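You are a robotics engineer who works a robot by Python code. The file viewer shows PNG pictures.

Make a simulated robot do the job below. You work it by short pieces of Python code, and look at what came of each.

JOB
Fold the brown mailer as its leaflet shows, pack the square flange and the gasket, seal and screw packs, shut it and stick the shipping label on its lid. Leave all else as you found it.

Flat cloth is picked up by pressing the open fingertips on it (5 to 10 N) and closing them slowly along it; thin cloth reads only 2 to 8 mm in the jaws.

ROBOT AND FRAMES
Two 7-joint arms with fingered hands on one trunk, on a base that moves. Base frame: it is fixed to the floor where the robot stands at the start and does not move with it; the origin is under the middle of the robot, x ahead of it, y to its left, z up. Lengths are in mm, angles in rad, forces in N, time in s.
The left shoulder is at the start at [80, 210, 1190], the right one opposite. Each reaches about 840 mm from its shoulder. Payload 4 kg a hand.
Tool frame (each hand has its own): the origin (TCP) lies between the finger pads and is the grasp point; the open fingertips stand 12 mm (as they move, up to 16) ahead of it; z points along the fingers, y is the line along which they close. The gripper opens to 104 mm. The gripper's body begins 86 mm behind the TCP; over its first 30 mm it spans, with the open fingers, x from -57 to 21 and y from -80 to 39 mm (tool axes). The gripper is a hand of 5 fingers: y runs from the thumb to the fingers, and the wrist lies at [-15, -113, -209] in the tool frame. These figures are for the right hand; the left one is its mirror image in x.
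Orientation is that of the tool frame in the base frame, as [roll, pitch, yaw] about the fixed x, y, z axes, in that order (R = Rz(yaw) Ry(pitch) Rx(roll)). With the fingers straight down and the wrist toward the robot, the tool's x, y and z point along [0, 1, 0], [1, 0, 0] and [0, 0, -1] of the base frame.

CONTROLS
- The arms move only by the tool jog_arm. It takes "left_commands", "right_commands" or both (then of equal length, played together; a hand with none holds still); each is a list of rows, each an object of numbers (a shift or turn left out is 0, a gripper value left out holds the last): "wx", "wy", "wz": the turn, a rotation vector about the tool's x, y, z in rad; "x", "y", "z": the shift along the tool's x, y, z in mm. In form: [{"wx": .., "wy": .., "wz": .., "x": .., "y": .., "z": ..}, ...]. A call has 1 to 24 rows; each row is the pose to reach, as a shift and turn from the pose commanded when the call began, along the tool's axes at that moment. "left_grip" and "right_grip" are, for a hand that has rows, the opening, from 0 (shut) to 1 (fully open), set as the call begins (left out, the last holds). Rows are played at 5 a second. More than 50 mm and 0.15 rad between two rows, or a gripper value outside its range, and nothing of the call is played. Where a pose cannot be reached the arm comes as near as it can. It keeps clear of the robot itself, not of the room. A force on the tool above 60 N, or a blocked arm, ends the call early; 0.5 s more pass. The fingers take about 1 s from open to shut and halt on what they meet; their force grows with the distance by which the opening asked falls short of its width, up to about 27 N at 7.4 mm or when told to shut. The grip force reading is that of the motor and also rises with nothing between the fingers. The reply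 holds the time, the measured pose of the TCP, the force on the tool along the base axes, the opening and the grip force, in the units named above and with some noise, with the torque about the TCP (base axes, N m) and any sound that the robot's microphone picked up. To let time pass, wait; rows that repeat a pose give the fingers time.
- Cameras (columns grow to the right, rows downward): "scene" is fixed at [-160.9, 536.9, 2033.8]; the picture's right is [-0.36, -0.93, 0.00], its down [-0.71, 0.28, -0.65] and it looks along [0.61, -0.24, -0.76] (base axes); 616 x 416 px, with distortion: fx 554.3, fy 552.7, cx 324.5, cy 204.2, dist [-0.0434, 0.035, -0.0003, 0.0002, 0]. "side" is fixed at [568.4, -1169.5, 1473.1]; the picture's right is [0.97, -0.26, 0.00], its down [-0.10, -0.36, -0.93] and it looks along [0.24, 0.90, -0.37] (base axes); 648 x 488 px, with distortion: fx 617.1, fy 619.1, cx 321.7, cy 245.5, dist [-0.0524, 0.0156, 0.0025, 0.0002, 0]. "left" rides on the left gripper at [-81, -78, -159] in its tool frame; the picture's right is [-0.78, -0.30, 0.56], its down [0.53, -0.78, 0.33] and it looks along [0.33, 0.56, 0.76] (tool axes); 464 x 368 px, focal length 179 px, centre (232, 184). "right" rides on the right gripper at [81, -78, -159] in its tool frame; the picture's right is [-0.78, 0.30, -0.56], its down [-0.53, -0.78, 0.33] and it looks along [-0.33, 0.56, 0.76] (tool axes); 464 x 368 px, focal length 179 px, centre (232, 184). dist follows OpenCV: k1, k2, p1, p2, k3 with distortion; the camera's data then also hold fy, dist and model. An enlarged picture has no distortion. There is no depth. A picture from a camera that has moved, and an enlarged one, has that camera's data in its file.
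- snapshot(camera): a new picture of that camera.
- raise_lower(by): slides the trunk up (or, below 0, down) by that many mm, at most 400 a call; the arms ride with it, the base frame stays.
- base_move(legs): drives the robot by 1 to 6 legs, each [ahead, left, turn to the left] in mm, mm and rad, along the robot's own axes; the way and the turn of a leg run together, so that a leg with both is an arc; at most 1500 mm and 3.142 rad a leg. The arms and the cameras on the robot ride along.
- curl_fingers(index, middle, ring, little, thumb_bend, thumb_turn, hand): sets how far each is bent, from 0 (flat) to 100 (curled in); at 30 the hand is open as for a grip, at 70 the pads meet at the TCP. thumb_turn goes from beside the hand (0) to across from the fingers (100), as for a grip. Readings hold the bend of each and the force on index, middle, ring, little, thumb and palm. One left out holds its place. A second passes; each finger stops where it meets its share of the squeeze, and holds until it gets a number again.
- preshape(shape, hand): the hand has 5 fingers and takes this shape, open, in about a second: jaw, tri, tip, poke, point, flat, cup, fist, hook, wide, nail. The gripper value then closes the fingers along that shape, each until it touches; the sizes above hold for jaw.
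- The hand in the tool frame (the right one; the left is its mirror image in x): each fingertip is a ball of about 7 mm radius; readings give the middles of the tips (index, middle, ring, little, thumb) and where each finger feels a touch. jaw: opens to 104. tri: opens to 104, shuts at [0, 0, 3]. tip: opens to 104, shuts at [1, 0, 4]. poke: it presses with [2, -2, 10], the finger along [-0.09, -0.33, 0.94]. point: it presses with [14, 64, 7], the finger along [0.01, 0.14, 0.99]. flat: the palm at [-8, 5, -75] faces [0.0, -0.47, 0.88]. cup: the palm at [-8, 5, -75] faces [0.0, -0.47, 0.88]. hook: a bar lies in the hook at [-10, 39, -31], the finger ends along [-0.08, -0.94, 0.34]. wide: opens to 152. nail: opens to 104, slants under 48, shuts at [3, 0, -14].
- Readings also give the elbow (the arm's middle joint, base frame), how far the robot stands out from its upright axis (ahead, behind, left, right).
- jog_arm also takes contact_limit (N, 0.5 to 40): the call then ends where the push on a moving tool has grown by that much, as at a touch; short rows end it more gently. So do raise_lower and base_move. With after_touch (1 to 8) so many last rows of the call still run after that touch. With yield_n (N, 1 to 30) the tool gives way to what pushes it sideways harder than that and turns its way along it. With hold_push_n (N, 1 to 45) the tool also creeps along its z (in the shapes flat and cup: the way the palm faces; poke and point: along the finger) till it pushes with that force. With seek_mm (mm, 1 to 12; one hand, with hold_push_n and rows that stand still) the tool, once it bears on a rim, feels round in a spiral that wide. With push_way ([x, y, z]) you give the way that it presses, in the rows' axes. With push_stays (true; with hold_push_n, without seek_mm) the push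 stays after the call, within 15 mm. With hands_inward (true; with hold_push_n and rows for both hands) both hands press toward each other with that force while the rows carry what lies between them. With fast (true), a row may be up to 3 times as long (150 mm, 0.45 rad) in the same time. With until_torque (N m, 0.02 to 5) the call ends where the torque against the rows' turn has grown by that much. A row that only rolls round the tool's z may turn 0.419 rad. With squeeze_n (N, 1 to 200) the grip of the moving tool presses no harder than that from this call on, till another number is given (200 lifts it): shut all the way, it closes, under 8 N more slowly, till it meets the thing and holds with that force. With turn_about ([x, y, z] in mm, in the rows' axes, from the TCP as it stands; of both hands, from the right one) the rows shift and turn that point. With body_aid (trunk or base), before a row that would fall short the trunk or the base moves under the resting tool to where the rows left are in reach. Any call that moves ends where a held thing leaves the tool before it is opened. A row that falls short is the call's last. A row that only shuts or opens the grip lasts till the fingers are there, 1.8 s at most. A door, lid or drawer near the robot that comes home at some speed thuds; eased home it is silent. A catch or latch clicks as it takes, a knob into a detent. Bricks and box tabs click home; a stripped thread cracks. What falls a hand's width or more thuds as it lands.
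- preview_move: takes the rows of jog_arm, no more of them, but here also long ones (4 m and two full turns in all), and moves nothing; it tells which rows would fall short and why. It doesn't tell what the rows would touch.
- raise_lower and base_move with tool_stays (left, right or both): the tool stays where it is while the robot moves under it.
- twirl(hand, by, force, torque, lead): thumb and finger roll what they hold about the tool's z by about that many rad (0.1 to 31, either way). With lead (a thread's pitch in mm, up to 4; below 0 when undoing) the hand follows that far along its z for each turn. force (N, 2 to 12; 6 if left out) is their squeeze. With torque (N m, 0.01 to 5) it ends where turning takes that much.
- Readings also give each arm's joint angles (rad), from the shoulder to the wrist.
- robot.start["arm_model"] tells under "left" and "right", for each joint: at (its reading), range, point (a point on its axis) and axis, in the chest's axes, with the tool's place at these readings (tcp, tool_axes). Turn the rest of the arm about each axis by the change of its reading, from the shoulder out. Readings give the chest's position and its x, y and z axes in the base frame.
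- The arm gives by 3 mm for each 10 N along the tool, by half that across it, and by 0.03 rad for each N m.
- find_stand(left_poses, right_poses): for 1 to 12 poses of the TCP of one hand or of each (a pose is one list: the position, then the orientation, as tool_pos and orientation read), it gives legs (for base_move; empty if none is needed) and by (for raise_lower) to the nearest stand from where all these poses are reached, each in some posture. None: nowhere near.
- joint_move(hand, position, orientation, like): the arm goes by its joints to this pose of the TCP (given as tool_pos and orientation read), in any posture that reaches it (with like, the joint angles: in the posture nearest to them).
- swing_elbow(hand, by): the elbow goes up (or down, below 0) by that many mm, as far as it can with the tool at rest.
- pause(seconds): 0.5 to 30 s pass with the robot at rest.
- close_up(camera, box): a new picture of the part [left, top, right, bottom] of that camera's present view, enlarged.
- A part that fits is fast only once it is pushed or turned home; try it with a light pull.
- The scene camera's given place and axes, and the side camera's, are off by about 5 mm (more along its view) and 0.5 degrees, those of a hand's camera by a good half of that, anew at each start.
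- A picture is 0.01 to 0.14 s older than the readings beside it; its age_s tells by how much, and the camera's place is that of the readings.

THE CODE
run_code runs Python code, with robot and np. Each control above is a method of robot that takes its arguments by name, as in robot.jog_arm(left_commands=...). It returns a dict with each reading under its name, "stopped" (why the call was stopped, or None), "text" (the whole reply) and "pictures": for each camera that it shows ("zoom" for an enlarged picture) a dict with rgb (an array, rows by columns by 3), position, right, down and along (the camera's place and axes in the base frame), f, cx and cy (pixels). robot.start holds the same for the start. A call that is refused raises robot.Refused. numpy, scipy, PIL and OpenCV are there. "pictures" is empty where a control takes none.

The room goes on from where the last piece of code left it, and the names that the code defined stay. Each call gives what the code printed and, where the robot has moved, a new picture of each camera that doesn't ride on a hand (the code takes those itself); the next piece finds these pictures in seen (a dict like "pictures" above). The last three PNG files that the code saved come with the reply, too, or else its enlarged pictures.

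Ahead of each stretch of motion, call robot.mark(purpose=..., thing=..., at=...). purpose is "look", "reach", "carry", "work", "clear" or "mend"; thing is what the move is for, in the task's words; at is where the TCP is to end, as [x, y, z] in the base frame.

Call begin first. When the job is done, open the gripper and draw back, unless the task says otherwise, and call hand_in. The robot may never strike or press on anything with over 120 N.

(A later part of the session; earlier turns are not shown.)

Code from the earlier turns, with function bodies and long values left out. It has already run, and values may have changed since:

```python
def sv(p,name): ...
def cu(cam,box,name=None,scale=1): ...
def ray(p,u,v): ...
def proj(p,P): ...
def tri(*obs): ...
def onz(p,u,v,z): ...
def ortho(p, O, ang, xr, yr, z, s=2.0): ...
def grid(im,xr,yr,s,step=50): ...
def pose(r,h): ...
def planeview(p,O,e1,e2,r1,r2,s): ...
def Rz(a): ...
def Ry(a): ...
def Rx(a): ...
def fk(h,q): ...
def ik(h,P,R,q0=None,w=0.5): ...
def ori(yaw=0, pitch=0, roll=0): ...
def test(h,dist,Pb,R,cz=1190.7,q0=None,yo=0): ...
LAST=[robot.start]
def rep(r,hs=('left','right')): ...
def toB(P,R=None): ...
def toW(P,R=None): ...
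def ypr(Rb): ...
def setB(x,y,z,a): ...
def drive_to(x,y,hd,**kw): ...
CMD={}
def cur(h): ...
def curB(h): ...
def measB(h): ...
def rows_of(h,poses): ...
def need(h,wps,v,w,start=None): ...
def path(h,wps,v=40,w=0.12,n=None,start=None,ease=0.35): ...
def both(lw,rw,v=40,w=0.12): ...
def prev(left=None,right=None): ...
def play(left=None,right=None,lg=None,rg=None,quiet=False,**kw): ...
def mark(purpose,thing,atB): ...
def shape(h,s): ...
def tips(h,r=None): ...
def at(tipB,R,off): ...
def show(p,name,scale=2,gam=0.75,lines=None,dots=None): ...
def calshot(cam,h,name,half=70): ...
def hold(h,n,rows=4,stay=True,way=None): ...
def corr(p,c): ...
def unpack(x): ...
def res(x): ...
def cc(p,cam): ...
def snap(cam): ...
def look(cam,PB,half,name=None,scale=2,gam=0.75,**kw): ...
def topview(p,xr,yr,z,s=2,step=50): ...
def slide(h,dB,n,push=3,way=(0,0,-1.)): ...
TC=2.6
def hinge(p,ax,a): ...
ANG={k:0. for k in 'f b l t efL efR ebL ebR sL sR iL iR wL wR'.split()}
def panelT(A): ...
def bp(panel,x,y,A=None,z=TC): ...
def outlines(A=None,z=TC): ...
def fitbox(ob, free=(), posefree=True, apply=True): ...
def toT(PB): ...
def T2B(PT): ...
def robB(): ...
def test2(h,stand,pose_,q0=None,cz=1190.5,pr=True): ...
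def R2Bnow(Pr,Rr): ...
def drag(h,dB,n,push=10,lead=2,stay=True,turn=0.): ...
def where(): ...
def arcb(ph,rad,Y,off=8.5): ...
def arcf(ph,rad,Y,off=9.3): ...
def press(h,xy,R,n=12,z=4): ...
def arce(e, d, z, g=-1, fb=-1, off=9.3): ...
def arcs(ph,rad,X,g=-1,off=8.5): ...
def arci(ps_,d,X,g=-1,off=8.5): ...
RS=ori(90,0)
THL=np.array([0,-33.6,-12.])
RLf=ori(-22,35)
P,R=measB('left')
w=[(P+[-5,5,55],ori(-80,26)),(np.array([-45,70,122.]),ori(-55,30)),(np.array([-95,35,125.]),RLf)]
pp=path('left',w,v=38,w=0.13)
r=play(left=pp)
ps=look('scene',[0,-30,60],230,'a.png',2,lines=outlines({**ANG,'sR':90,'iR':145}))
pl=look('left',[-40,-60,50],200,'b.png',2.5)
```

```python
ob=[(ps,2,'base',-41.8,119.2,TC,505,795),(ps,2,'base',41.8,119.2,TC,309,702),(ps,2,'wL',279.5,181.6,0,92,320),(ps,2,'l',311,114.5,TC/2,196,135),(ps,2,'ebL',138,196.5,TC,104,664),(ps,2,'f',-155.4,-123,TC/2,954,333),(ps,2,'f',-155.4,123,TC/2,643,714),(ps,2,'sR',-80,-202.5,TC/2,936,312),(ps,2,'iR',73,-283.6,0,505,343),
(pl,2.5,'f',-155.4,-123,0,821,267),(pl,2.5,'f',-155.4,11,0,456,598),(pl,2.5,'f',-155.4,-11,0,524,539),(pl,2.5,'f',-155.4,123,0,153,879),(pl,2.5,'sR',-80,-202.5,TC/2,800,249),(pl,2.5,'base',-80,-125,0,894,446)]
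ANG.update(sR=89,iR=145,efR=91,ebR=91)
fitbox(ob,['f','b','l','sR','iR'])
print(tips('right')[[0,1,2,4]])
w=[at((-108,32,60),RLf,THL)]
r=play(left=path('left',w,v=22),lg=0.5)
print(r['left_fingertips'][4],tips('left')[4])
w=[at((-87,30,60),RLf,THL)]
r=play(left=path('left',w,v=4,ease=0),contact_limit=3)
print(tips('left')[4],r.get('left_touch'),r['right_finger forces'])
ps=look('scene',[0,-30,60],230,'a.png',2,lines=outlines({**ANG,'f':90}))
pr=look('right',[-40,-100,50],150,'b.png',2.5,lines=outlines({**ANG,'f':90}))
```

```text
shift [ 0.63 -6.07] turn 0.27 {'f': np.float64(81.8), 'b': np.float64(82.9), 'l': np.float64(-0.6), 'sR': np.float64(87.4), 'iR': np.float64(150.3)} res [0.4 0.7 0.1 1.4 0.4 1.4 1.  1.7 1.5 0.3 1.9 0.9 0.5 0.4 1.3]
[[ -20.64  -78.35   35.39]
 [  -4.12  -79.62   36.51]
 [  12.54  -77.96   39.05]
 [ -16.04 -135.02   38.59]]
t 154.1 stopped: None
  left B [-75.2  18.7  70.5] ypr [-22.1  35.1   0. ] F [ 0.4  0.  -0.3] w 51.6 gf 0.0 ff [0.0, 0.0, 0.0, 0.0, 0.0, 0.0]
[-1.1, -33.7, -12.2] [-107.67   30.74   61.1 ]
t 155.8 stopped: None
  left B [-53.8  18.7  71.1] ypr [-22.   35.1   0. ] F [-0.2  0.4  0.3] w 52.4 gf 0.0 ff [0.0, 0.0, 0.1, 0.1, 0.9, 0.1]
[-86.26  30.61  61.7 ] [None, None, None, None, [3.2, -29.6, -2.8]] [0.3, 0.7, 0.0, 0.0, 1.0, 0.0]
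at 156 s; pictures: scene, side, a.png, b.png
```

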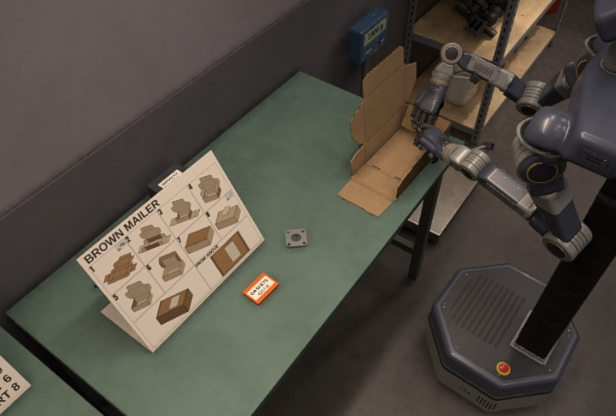

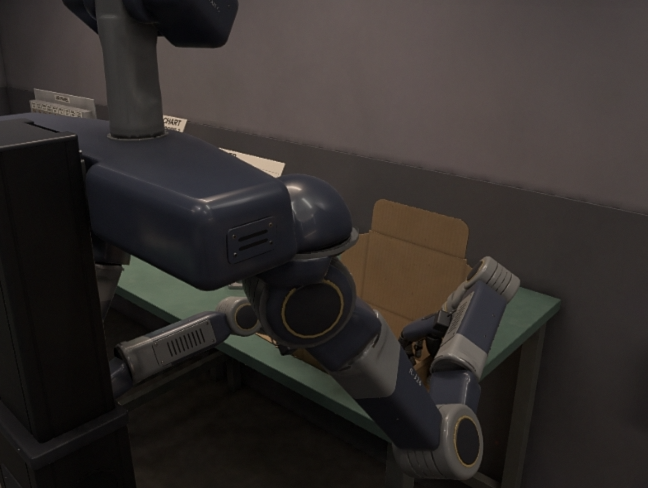

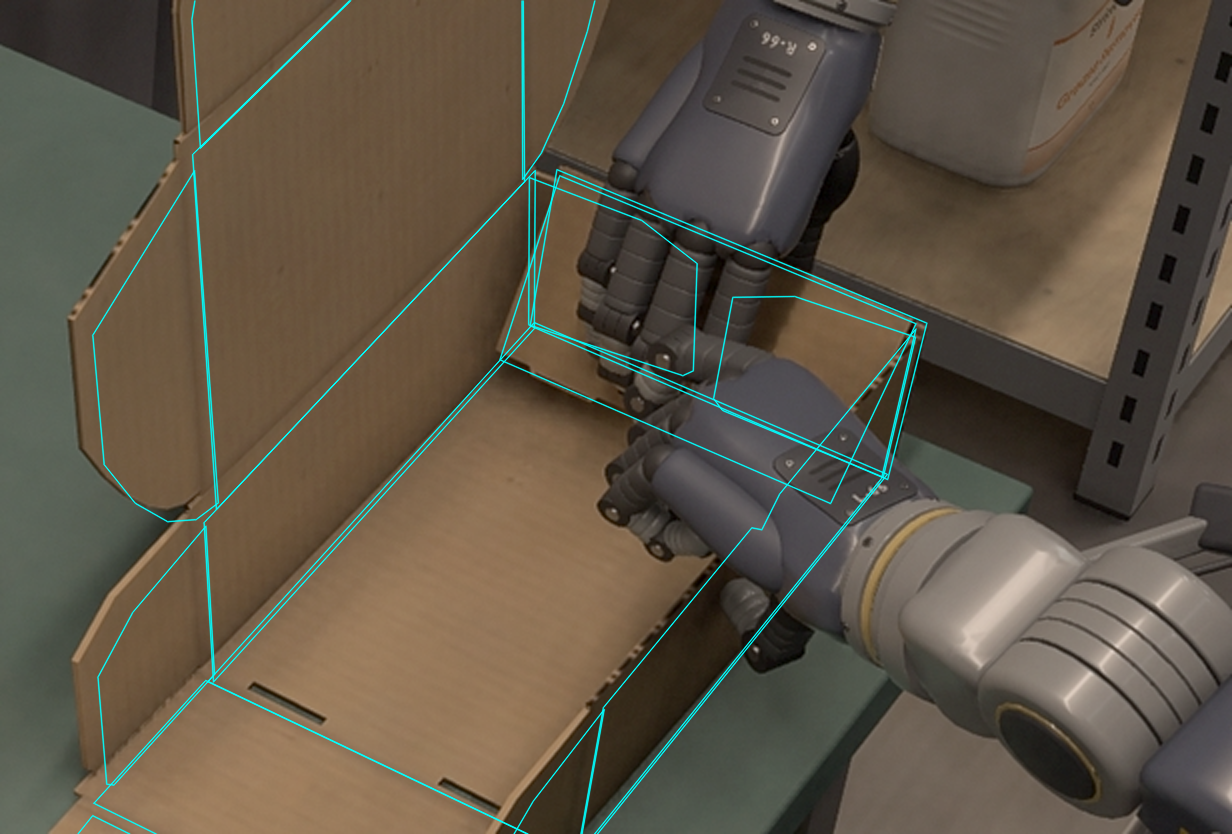

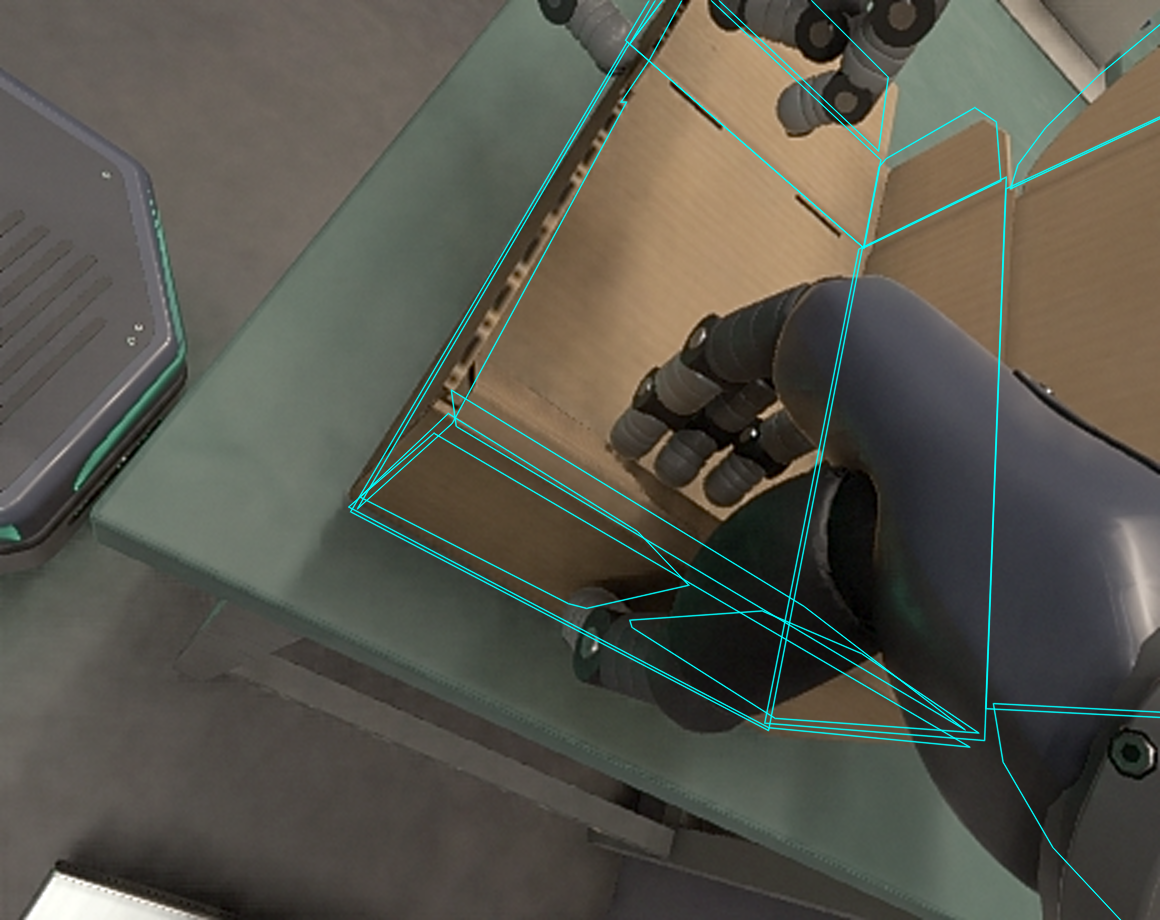

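```python
ob=[(ps,2,'base',41.8,119.2,TC,287,702),(ps,2,'wL',279.5,181.6,0,70,319),(ps,2,'l',311,114.5,TC/2,177,142),(ps,2,'ebL',138,196.5,TC,80,660),(ps,2,'f',-155.4,123,TC/2,590,707),(ps,2,'iR',73,-283.6,0,497,348),
(pr,2.5,'f',-155.4,-123,TC/2,450,387),(pr,2.5,'base',-80,-125,0,349,497),(pr,2.5,'base',41.8,119.2,TC,818,216),(pr,2.5,'base',-41.8,119.2,TC,696,105)]
ANG.update(f=88)
fitbox(ob,['f','b','iR'])
P,R=measB('right');print(P,ypr(R))
mark('work','brown mailer right side wall',[-14,-122,30])
CMD['right']=None
pp=[(np.array([-14,-119,36.]),RS),(np.array([-14,-122,32.]),RS),(np.array([-14,-122.5,31.]),RS),(np.array([-14,-122.5,31.]),RS)]
r=play(right=pp,rg=0.0,squeeze_n=16)
print([ (k,r[k]) for k in r if 'sound' in k or 'hear' in k])
print(tips('right')[[0,1,2,4]],r.get('right_touch'),r['left_finger forces'])
ps=look('scene',[0,-60,70],200,'a.png',2,lines=outlines({**ANG,'sR':90,'iR':180}))
pr=look('right',[0,-110,50],150,'b.png',2.5,lines=outlines({**ANG,'sR':90,'iR':180}))
```

```text
shift [2.26 1.02] turn -1.83 {'f': np.float64(89.2), 'b': np.float64(82.8), 'iR': np.float64(147.9)} res [1.2 0.4 0.2 1.5 0.7 4.  2.6 0.9 1.3 1.3]
[ -13.62 -112.77   40.6 ] [91.49 -1.41  0.97]
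t 157.7 stopped: None
  right B [ -13.3 -120.8   32.9] ypr [90.2 -0.1  0.5] F [0.  0.  0.5] w 37.6 gf 10.3 ff [2.3, 0.9, 0.7, 0.1, 4.4, 0.1]
[]
[[ -19.04  -93.26   29.67]
 [  -1.85  -91.9    29.03]
 [  15.18  -93.23   32.3 ]
 [ -13.87 -139.94   30.55]] [[5.7, 23.2, 6.2], [-10.5, 22.5, 6.8], [-28.3, 21.3, 3.1], None, [-0.3, -12.7, 2.2]] [0.0, 0.1, 0.0, 0.0, 0.4, 0.0]
at 158 s; pictures: scene, side, a.png, b.png
```

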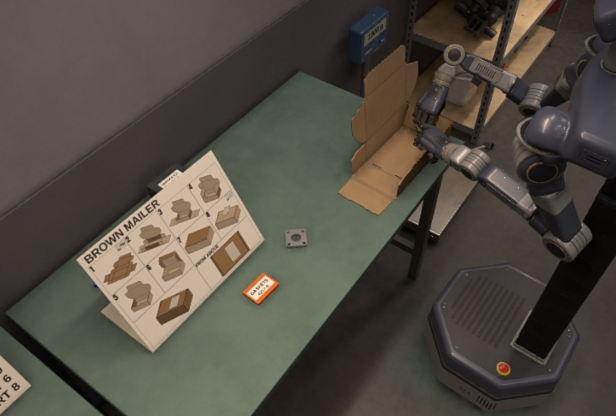

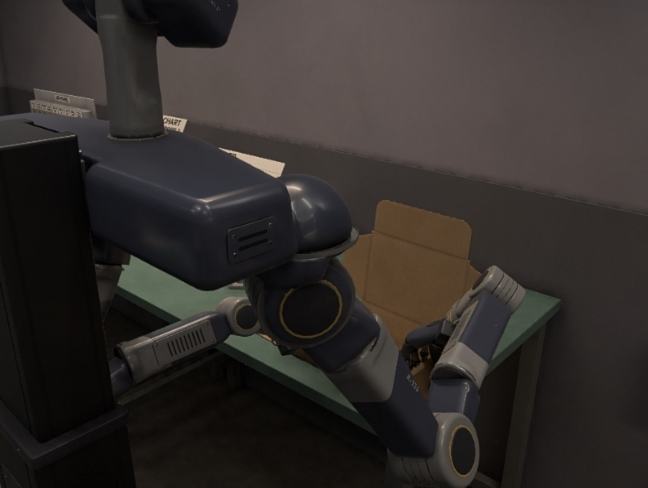

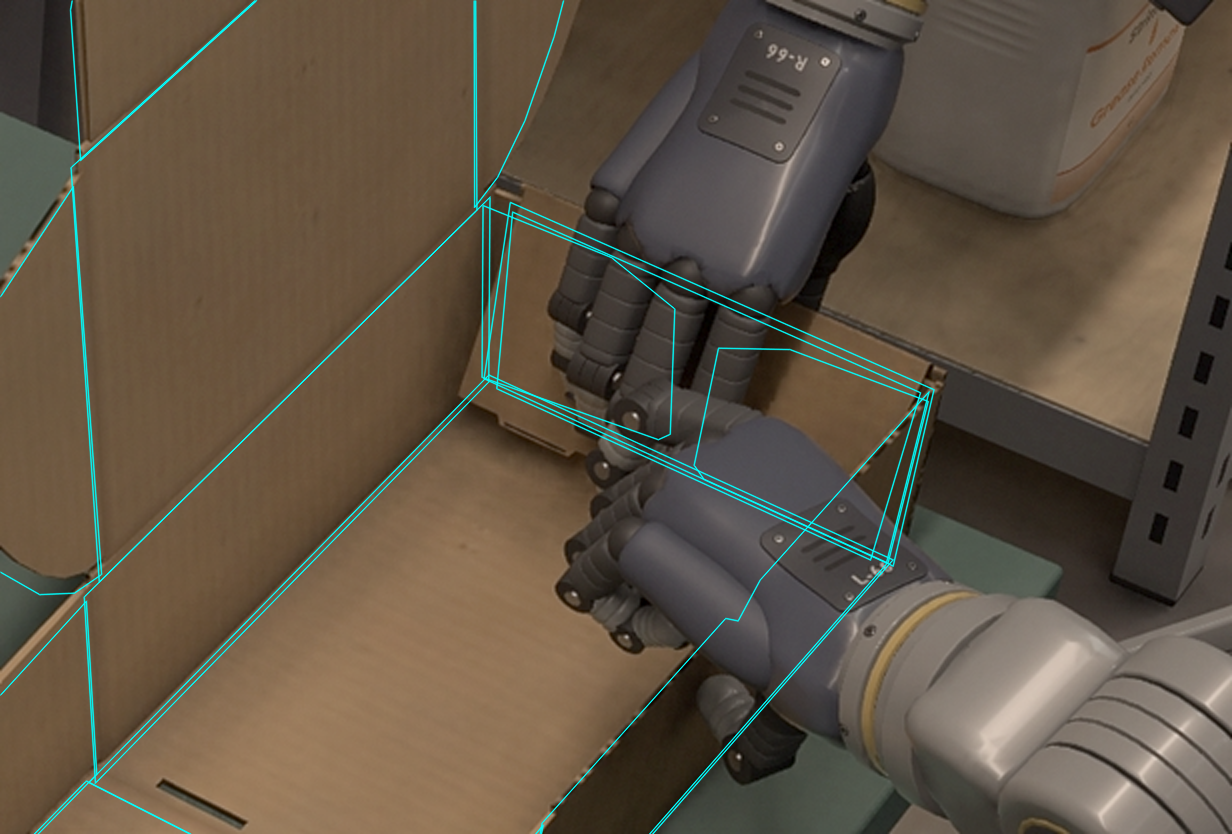

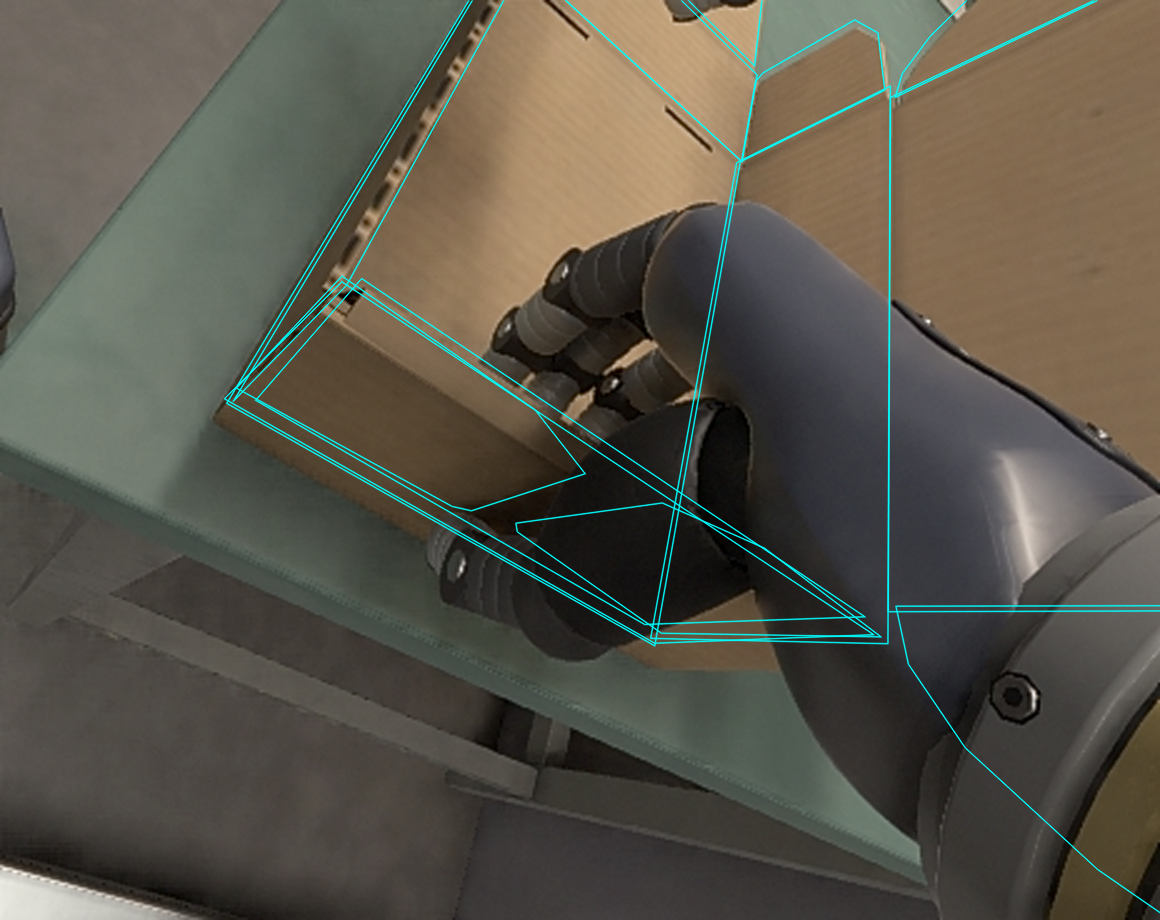

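```python
r=robot.jog_arm(right_commands=[dict(x=0,y=0,z=0)]*4,right_grip=0.0,squeeze_n=200);rep(r)
print(r['text'])
print(tips('right')[[0,1,2,4]],r.get('right_touch'))
ps=look('scene',[0,-60,70],200,'a.png',2,lines=outlines({**ANG,'sR':90,'iR':180}))
pr=look('right',[0,-110,50],150,'b.png',2.5,lines=outlines({**ANG,'sR':90,'iR':180}))
pl=look('left',[0,-120,50],130,'c.png',2.5)
```

```text
t 159.8 stopped: None
  left B [-55.9  16.   70.6] ypr [-20.3  35.1   0. ] F [0.6 0.6 0.2] w 52.4 gf 0.0 ff [0.0, 0.0, 0.0, 0.0, 0.0, 0.1]
  right B [ -14.8 -121.8   31.5] ypr [90.2 -0.1  0.5] F [-0.  -0.4  0.5] w 29.0 gf 25.8 ff [10.7, 5.2, 2.1, 0.0, 20.1, 0.1]
time_s: 159.8
left_tool_pos: [885.5, -206.9, 870.6]
left_orientation: [2.529, 0.0, 1.771]
left_force: [0.2, 0.8, 0.2]
left_mean force: [-0.12, 0.06, 0.1]
left_torque: [0.0, -0.01, -0.02]
left_grip_width: 52.4
left_grip_force: 0.0
left_shape: nail
left_bend: [56.0, 93.0, 95.0, 96.0, 38.0, 100.0]
left_finger forces: [0.0, 0.0, 0.0, 0.0, 0.0, 0.1]
left_fingertips: [[-0.6, 33.7, -11.3], [9.2, -4.1, -46.5], [23.8, -7.3, -55.0], [36.3, -7.0, -62.1], [-0.1, -33.5, -12.6]]
left_joint angles: [0.552, -0.459, -0.815, 2.007, 0.047, -0.447, -0.396]
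left_elbow: [398.8, -350.4, 926.7]
right_tool_pos: [992.9, -302.5, 831.5]
right_orientation: [-3.139, -0.008, -2.584]
right_force: [0.2, -0.4, 0.5]
right_mean force: [0.16, -0.29, 0.14]
right_torque: [0.02, 0.0, 0.04]
right_grip_width: 29.0
right_grip_force: 25.8
right_shape: jaw
right_bend: [56.0, 56.0, 58.0, 60.0, 62.0, 100.0]
right_finger forces: [10.7, 5.2, 2.1, 0.0, 20.1, 0.1]
right_fingertips: [[5.8, 25.4, 4.4], [-11.3, 24.5, 3.6], [-27.5, 23.2, 0.3], [-42.9, 22.4, -11.5], [0.3, -14.7, 1.8]]
right_touch: [[6.5, 21.4, 5.7], [-9.7, 19.5, 6.0], [-26.5, 18.3, 1.8], -, [-0.5, -9.8, 2.2]]
right_joint angles: [0.51, 0.663, -0.73, 1.346, 1.07, -1.667, -1.232]
right_elbow: [868.5, -594.7, 945.8]
right joints allow a turn about the tool's z of: [2.793, -2.094]
trunk travel left (down, up): [-565.0, 275.0]
robot x, y, heading: [518.9, -451.4, 0.543]
stands out: [546.0, 270.0, 298.0, 372.0]
chest position: [518.4, -447.6, 1189.1]
chest axes: [[0.8557, 0.5174, -0.0018], [-0.5174, 0.8557, 0.0006], [0.0018, 0.0004, 1.0]]
[[ -20.77  -96.41   27.08]
 [  -3.66  -97.24   27.75]
 [  12.57  -98.48   30.92]
 [ -15.1  -136.48   29.74]] [[6.5, 21.4, 5.7], [-9.7, 19.5, 6.0], [-26.5, 18.3, 1.8], None, [-0.5, -9.8, 2.2]]
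at 160 s; pictures: scene, side, a.png, b.png, c.png
```

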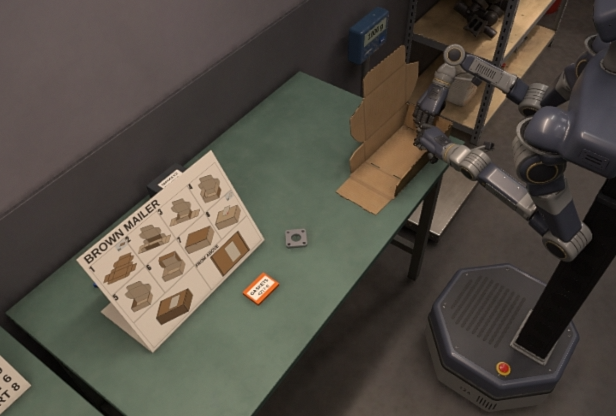

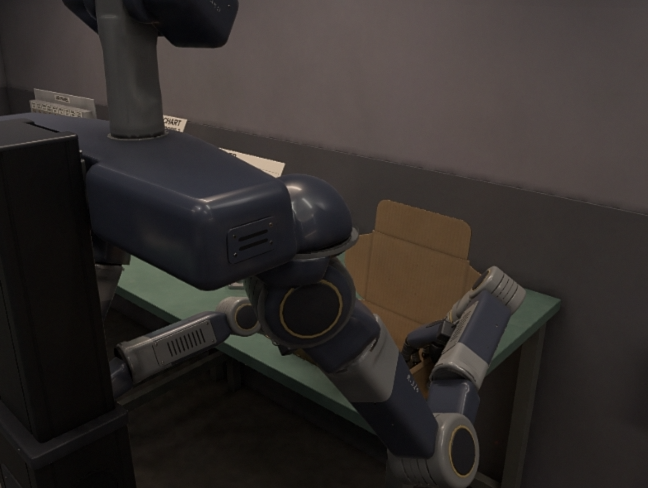

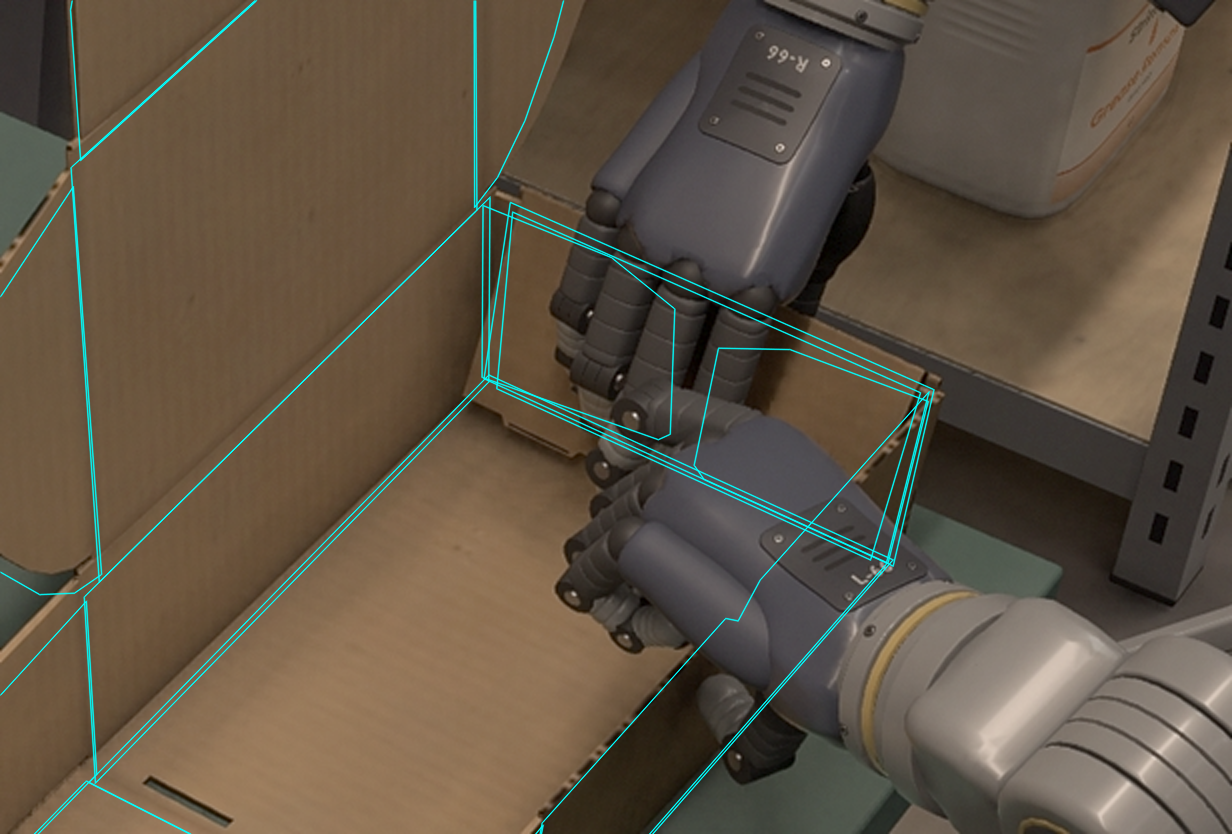

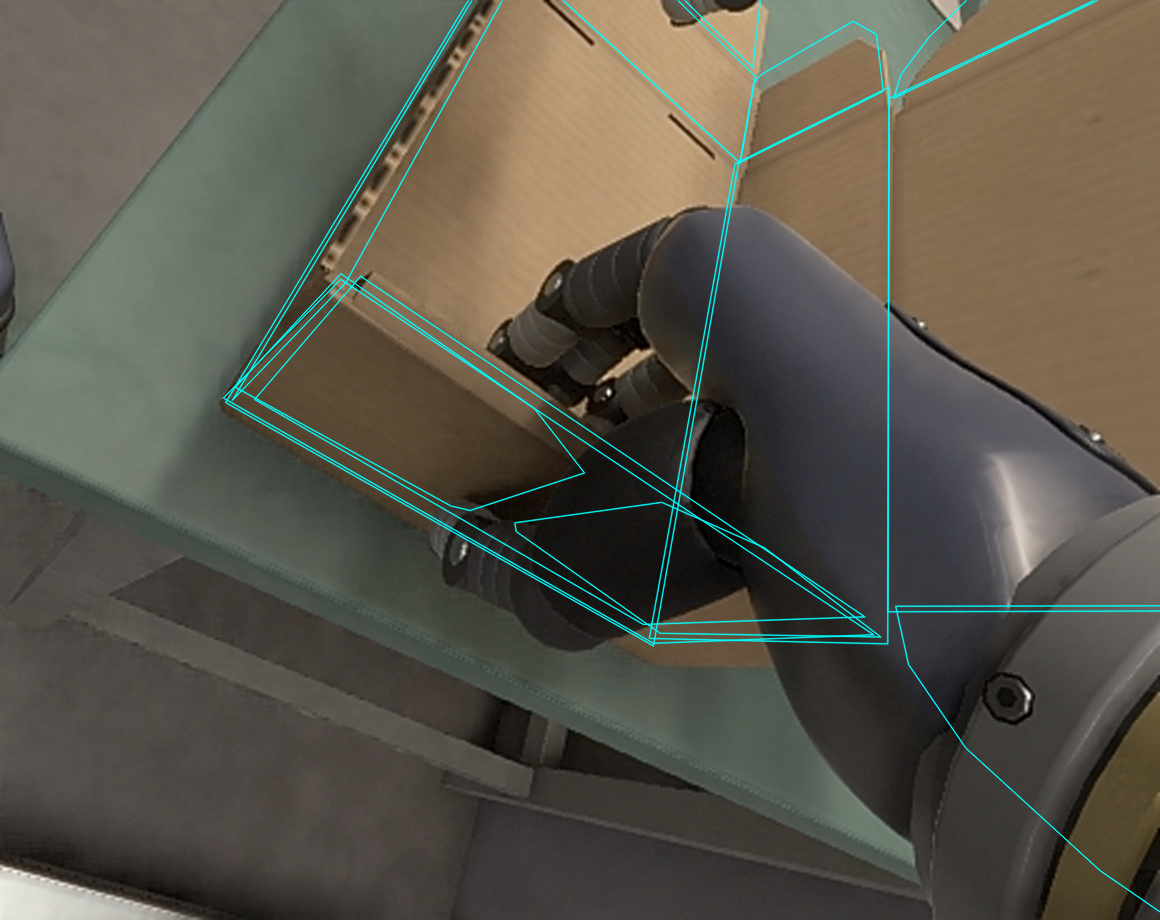

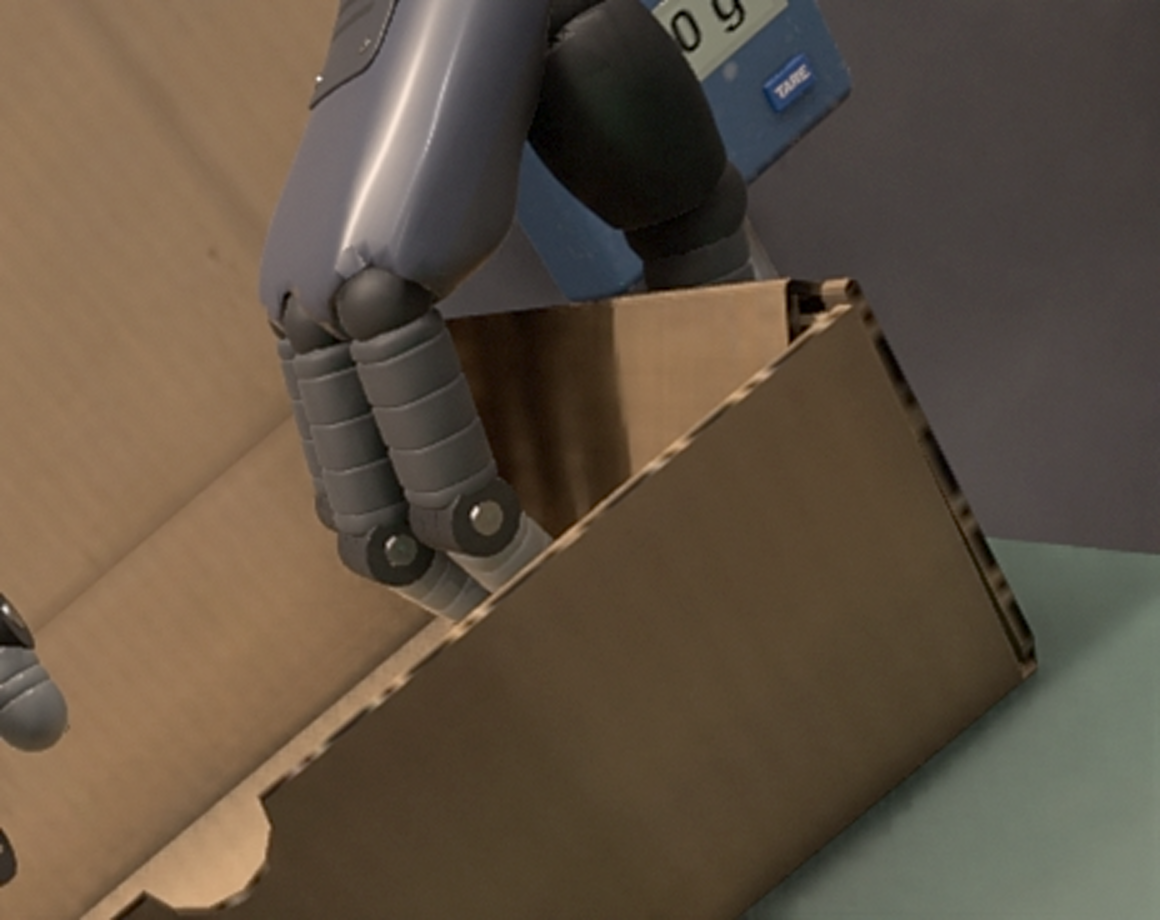

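```python
pa=look('scene',[45,-105,15],45,'a.png',2)
pb=look('scene',[70,-125,70],45,'b.png',2)
pc=look('side',[60,-125,60],90,'c.png',2)
ob=[(ps,2,'base',41.8,119.2,TC,189,802),(ps,2,'l',311,114.5,TC/2,70,142),(ps,2,'iR',73,-283.6,0,466,399),(ps,2,'sR',-80,-202.5,TC/2,939,378),(ps,2,'b',156,-123,TC/2,497,186),
(pr,2.5,'f',-155.4,-123,TC/2,326,270),(pr,2.5,'base',-80,-125,0,221,407),(pr,2.5,'base',41.8,119.2,TC,692,137),(pl,2.5,'f',-155.4,-123,0,853,308),(pl,2.5,'f',-155.4,-11,0,264,800),(pl,2.5,'base',-80,-125,0,1035,672),(pl,2.5,'sR',-80,-202.5,TC/2,850,285)]
fitbox(ob,['f','b','iR','sR'])
print(tips('right')[[0,1,2,4]])
```

```text
shift [ 3.78 -4.84] turn -1.26 {'f': np.float64(87.3), 'b': np.float64(83.3), 'iR': np.float64(162.8), 'sR': np.float64(88.1)} res [0.3 1.7 1.  0.7 0.5 2.9 2.2 1.1 0.9 1.6 1.4 0.7]
[[ -22.52  -92.08   27.08]
 [  -5.4   -92.54   27.75]
 [  10.85  -93.42   30.92]
 [ -15.98 -132.02   29.74]]
at 160 s; pictures: a.png, b.png, c.png
```

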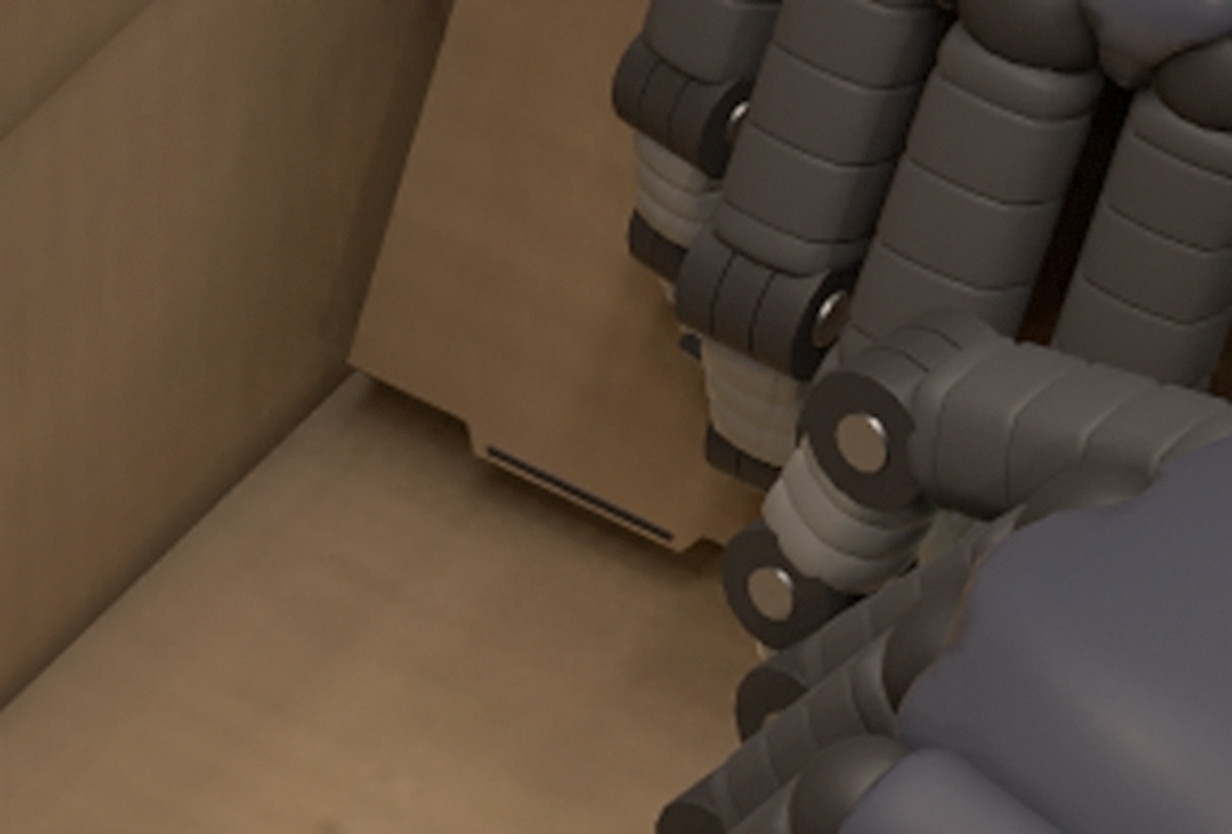

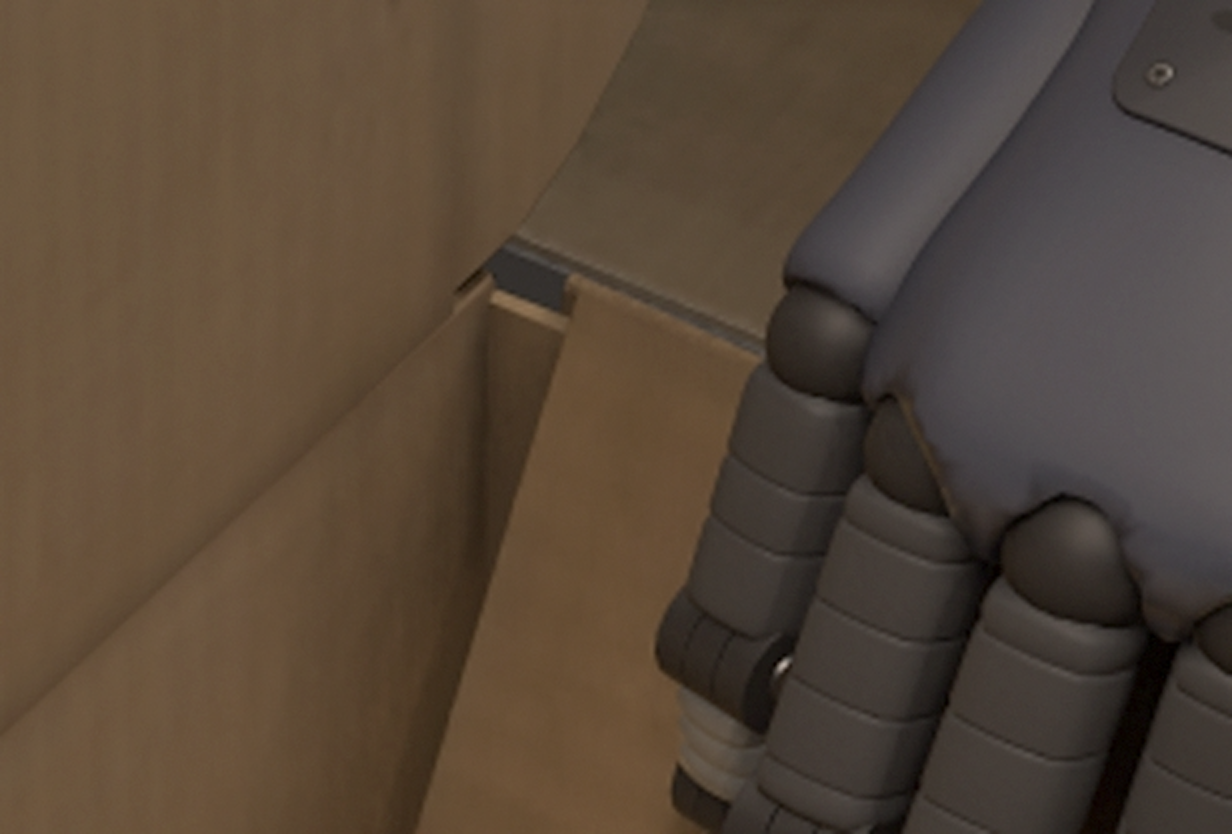

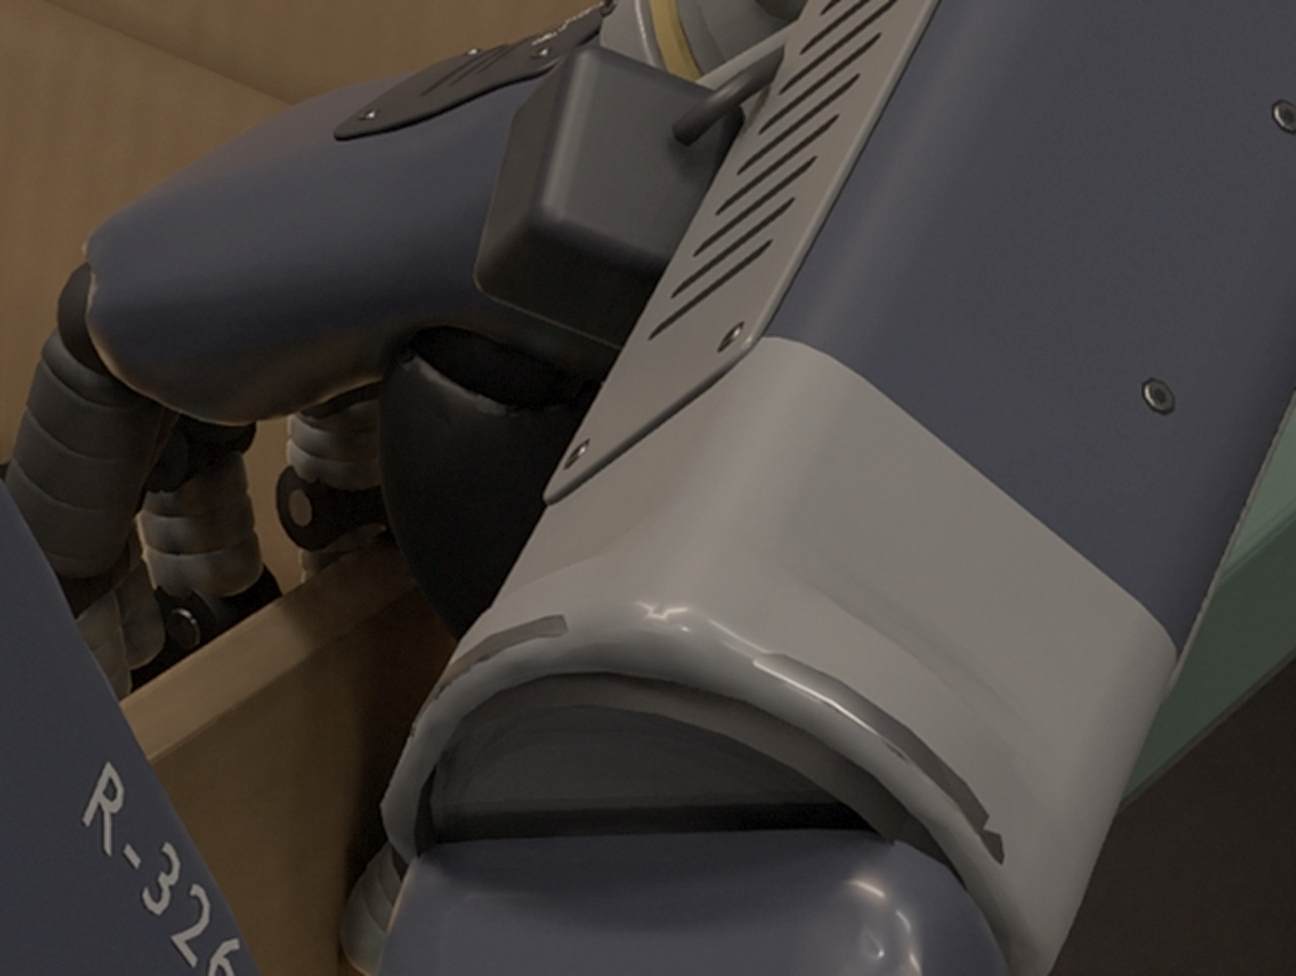

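```python
IFL=np.array([-11.9,95,-25.1])
RW=ori(-74,18)
mark('mend','brown mailer back wall',at((95,160,170),RW,IFL)[0])
P,R=measB('left')
w=[(P+[-18,15,30],ori(-25,34)),(np.array([-55,160,125.]),ori(-50,27)),at((30,225,168),ori(-70,20),IFL)]
w2=[at((95,212,170),ori(-72,18),IFL),at((126,195,170),RW,IFL),at((126,160,170),RW,IFL)]
pp=path('left',w,v=42,w=0.13)
r=prev(left=w+w2)
print(robB())
if 'every row' in r['text']:
    Pr,Rr=curB('right')
    r=play(left=pp,right=[(Pr,Rr)]*len(pp),rg=0.36)
    r=robot.curl_fingers(index=0,hand='left');LAST[0]=r
    r=play(left=path('left',w2,v=22));print(r['left_fingertips'][0],tips('left')[0],r['right_finger forces'],r['right_grip_width'])
    ps=look('scene',[30,0,100],300,'a.png',2,lines=outlines())
    pl=look('left',[30,0,80],400,'b.png',2.5,lines=outlines())
    pr=look('right',[0,-110,50],150,'c.png',2.5,lines=outlines())
```

```text
preview: every row is in reach
left fingertips at the last pose, as now bent (base frame): [[944.0, 56.0, 937.0], [916.0, 94.0, 960.0], [923.0, 110.0, 967.0], [928.0, 120.0, 973.0], [897.0, 100.0, 917.0]]
(array([-500.06,   -5.18]), np.float64(0.6287562142396417))
t 163.0 stopped: None
  left B [ 14.8 305.5 110.7] ypr [-69.8  20.1  -0.1] F [-1.7 -1.5 -0.8] w 52.4 gf 0.1 ff [0.0, 0.1, 0.1, 0.0, 0.0, 0.0]
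  right B [ -15.7 -115.9   31.8] ypr [91.5 -0.1  0.5] F [-0.2  0.7  1.3] w 37.7 gf 0.0 ff [0.1, 0.6, 0.6, 0.0, 0.6, 0.0]
t 166.8 stopped: None
  left B [116.8 243.7 115.8] ypr [-74.   18.2  -0. ] F [ 0.4  0.6 -0.3] w 116.1 gf 0.0 ff [0.0, 0.0, 0.0, 0.0, 0.0, 0.0]
[-11.8, 95.8, -24.6] [128.45 160.32 169.09] [1.5, 0.1, 0.0, 0.0, 1.7, 0.0] 34.1
at 167 s; pictures: scene, side, a.png, b.png, c.png
```

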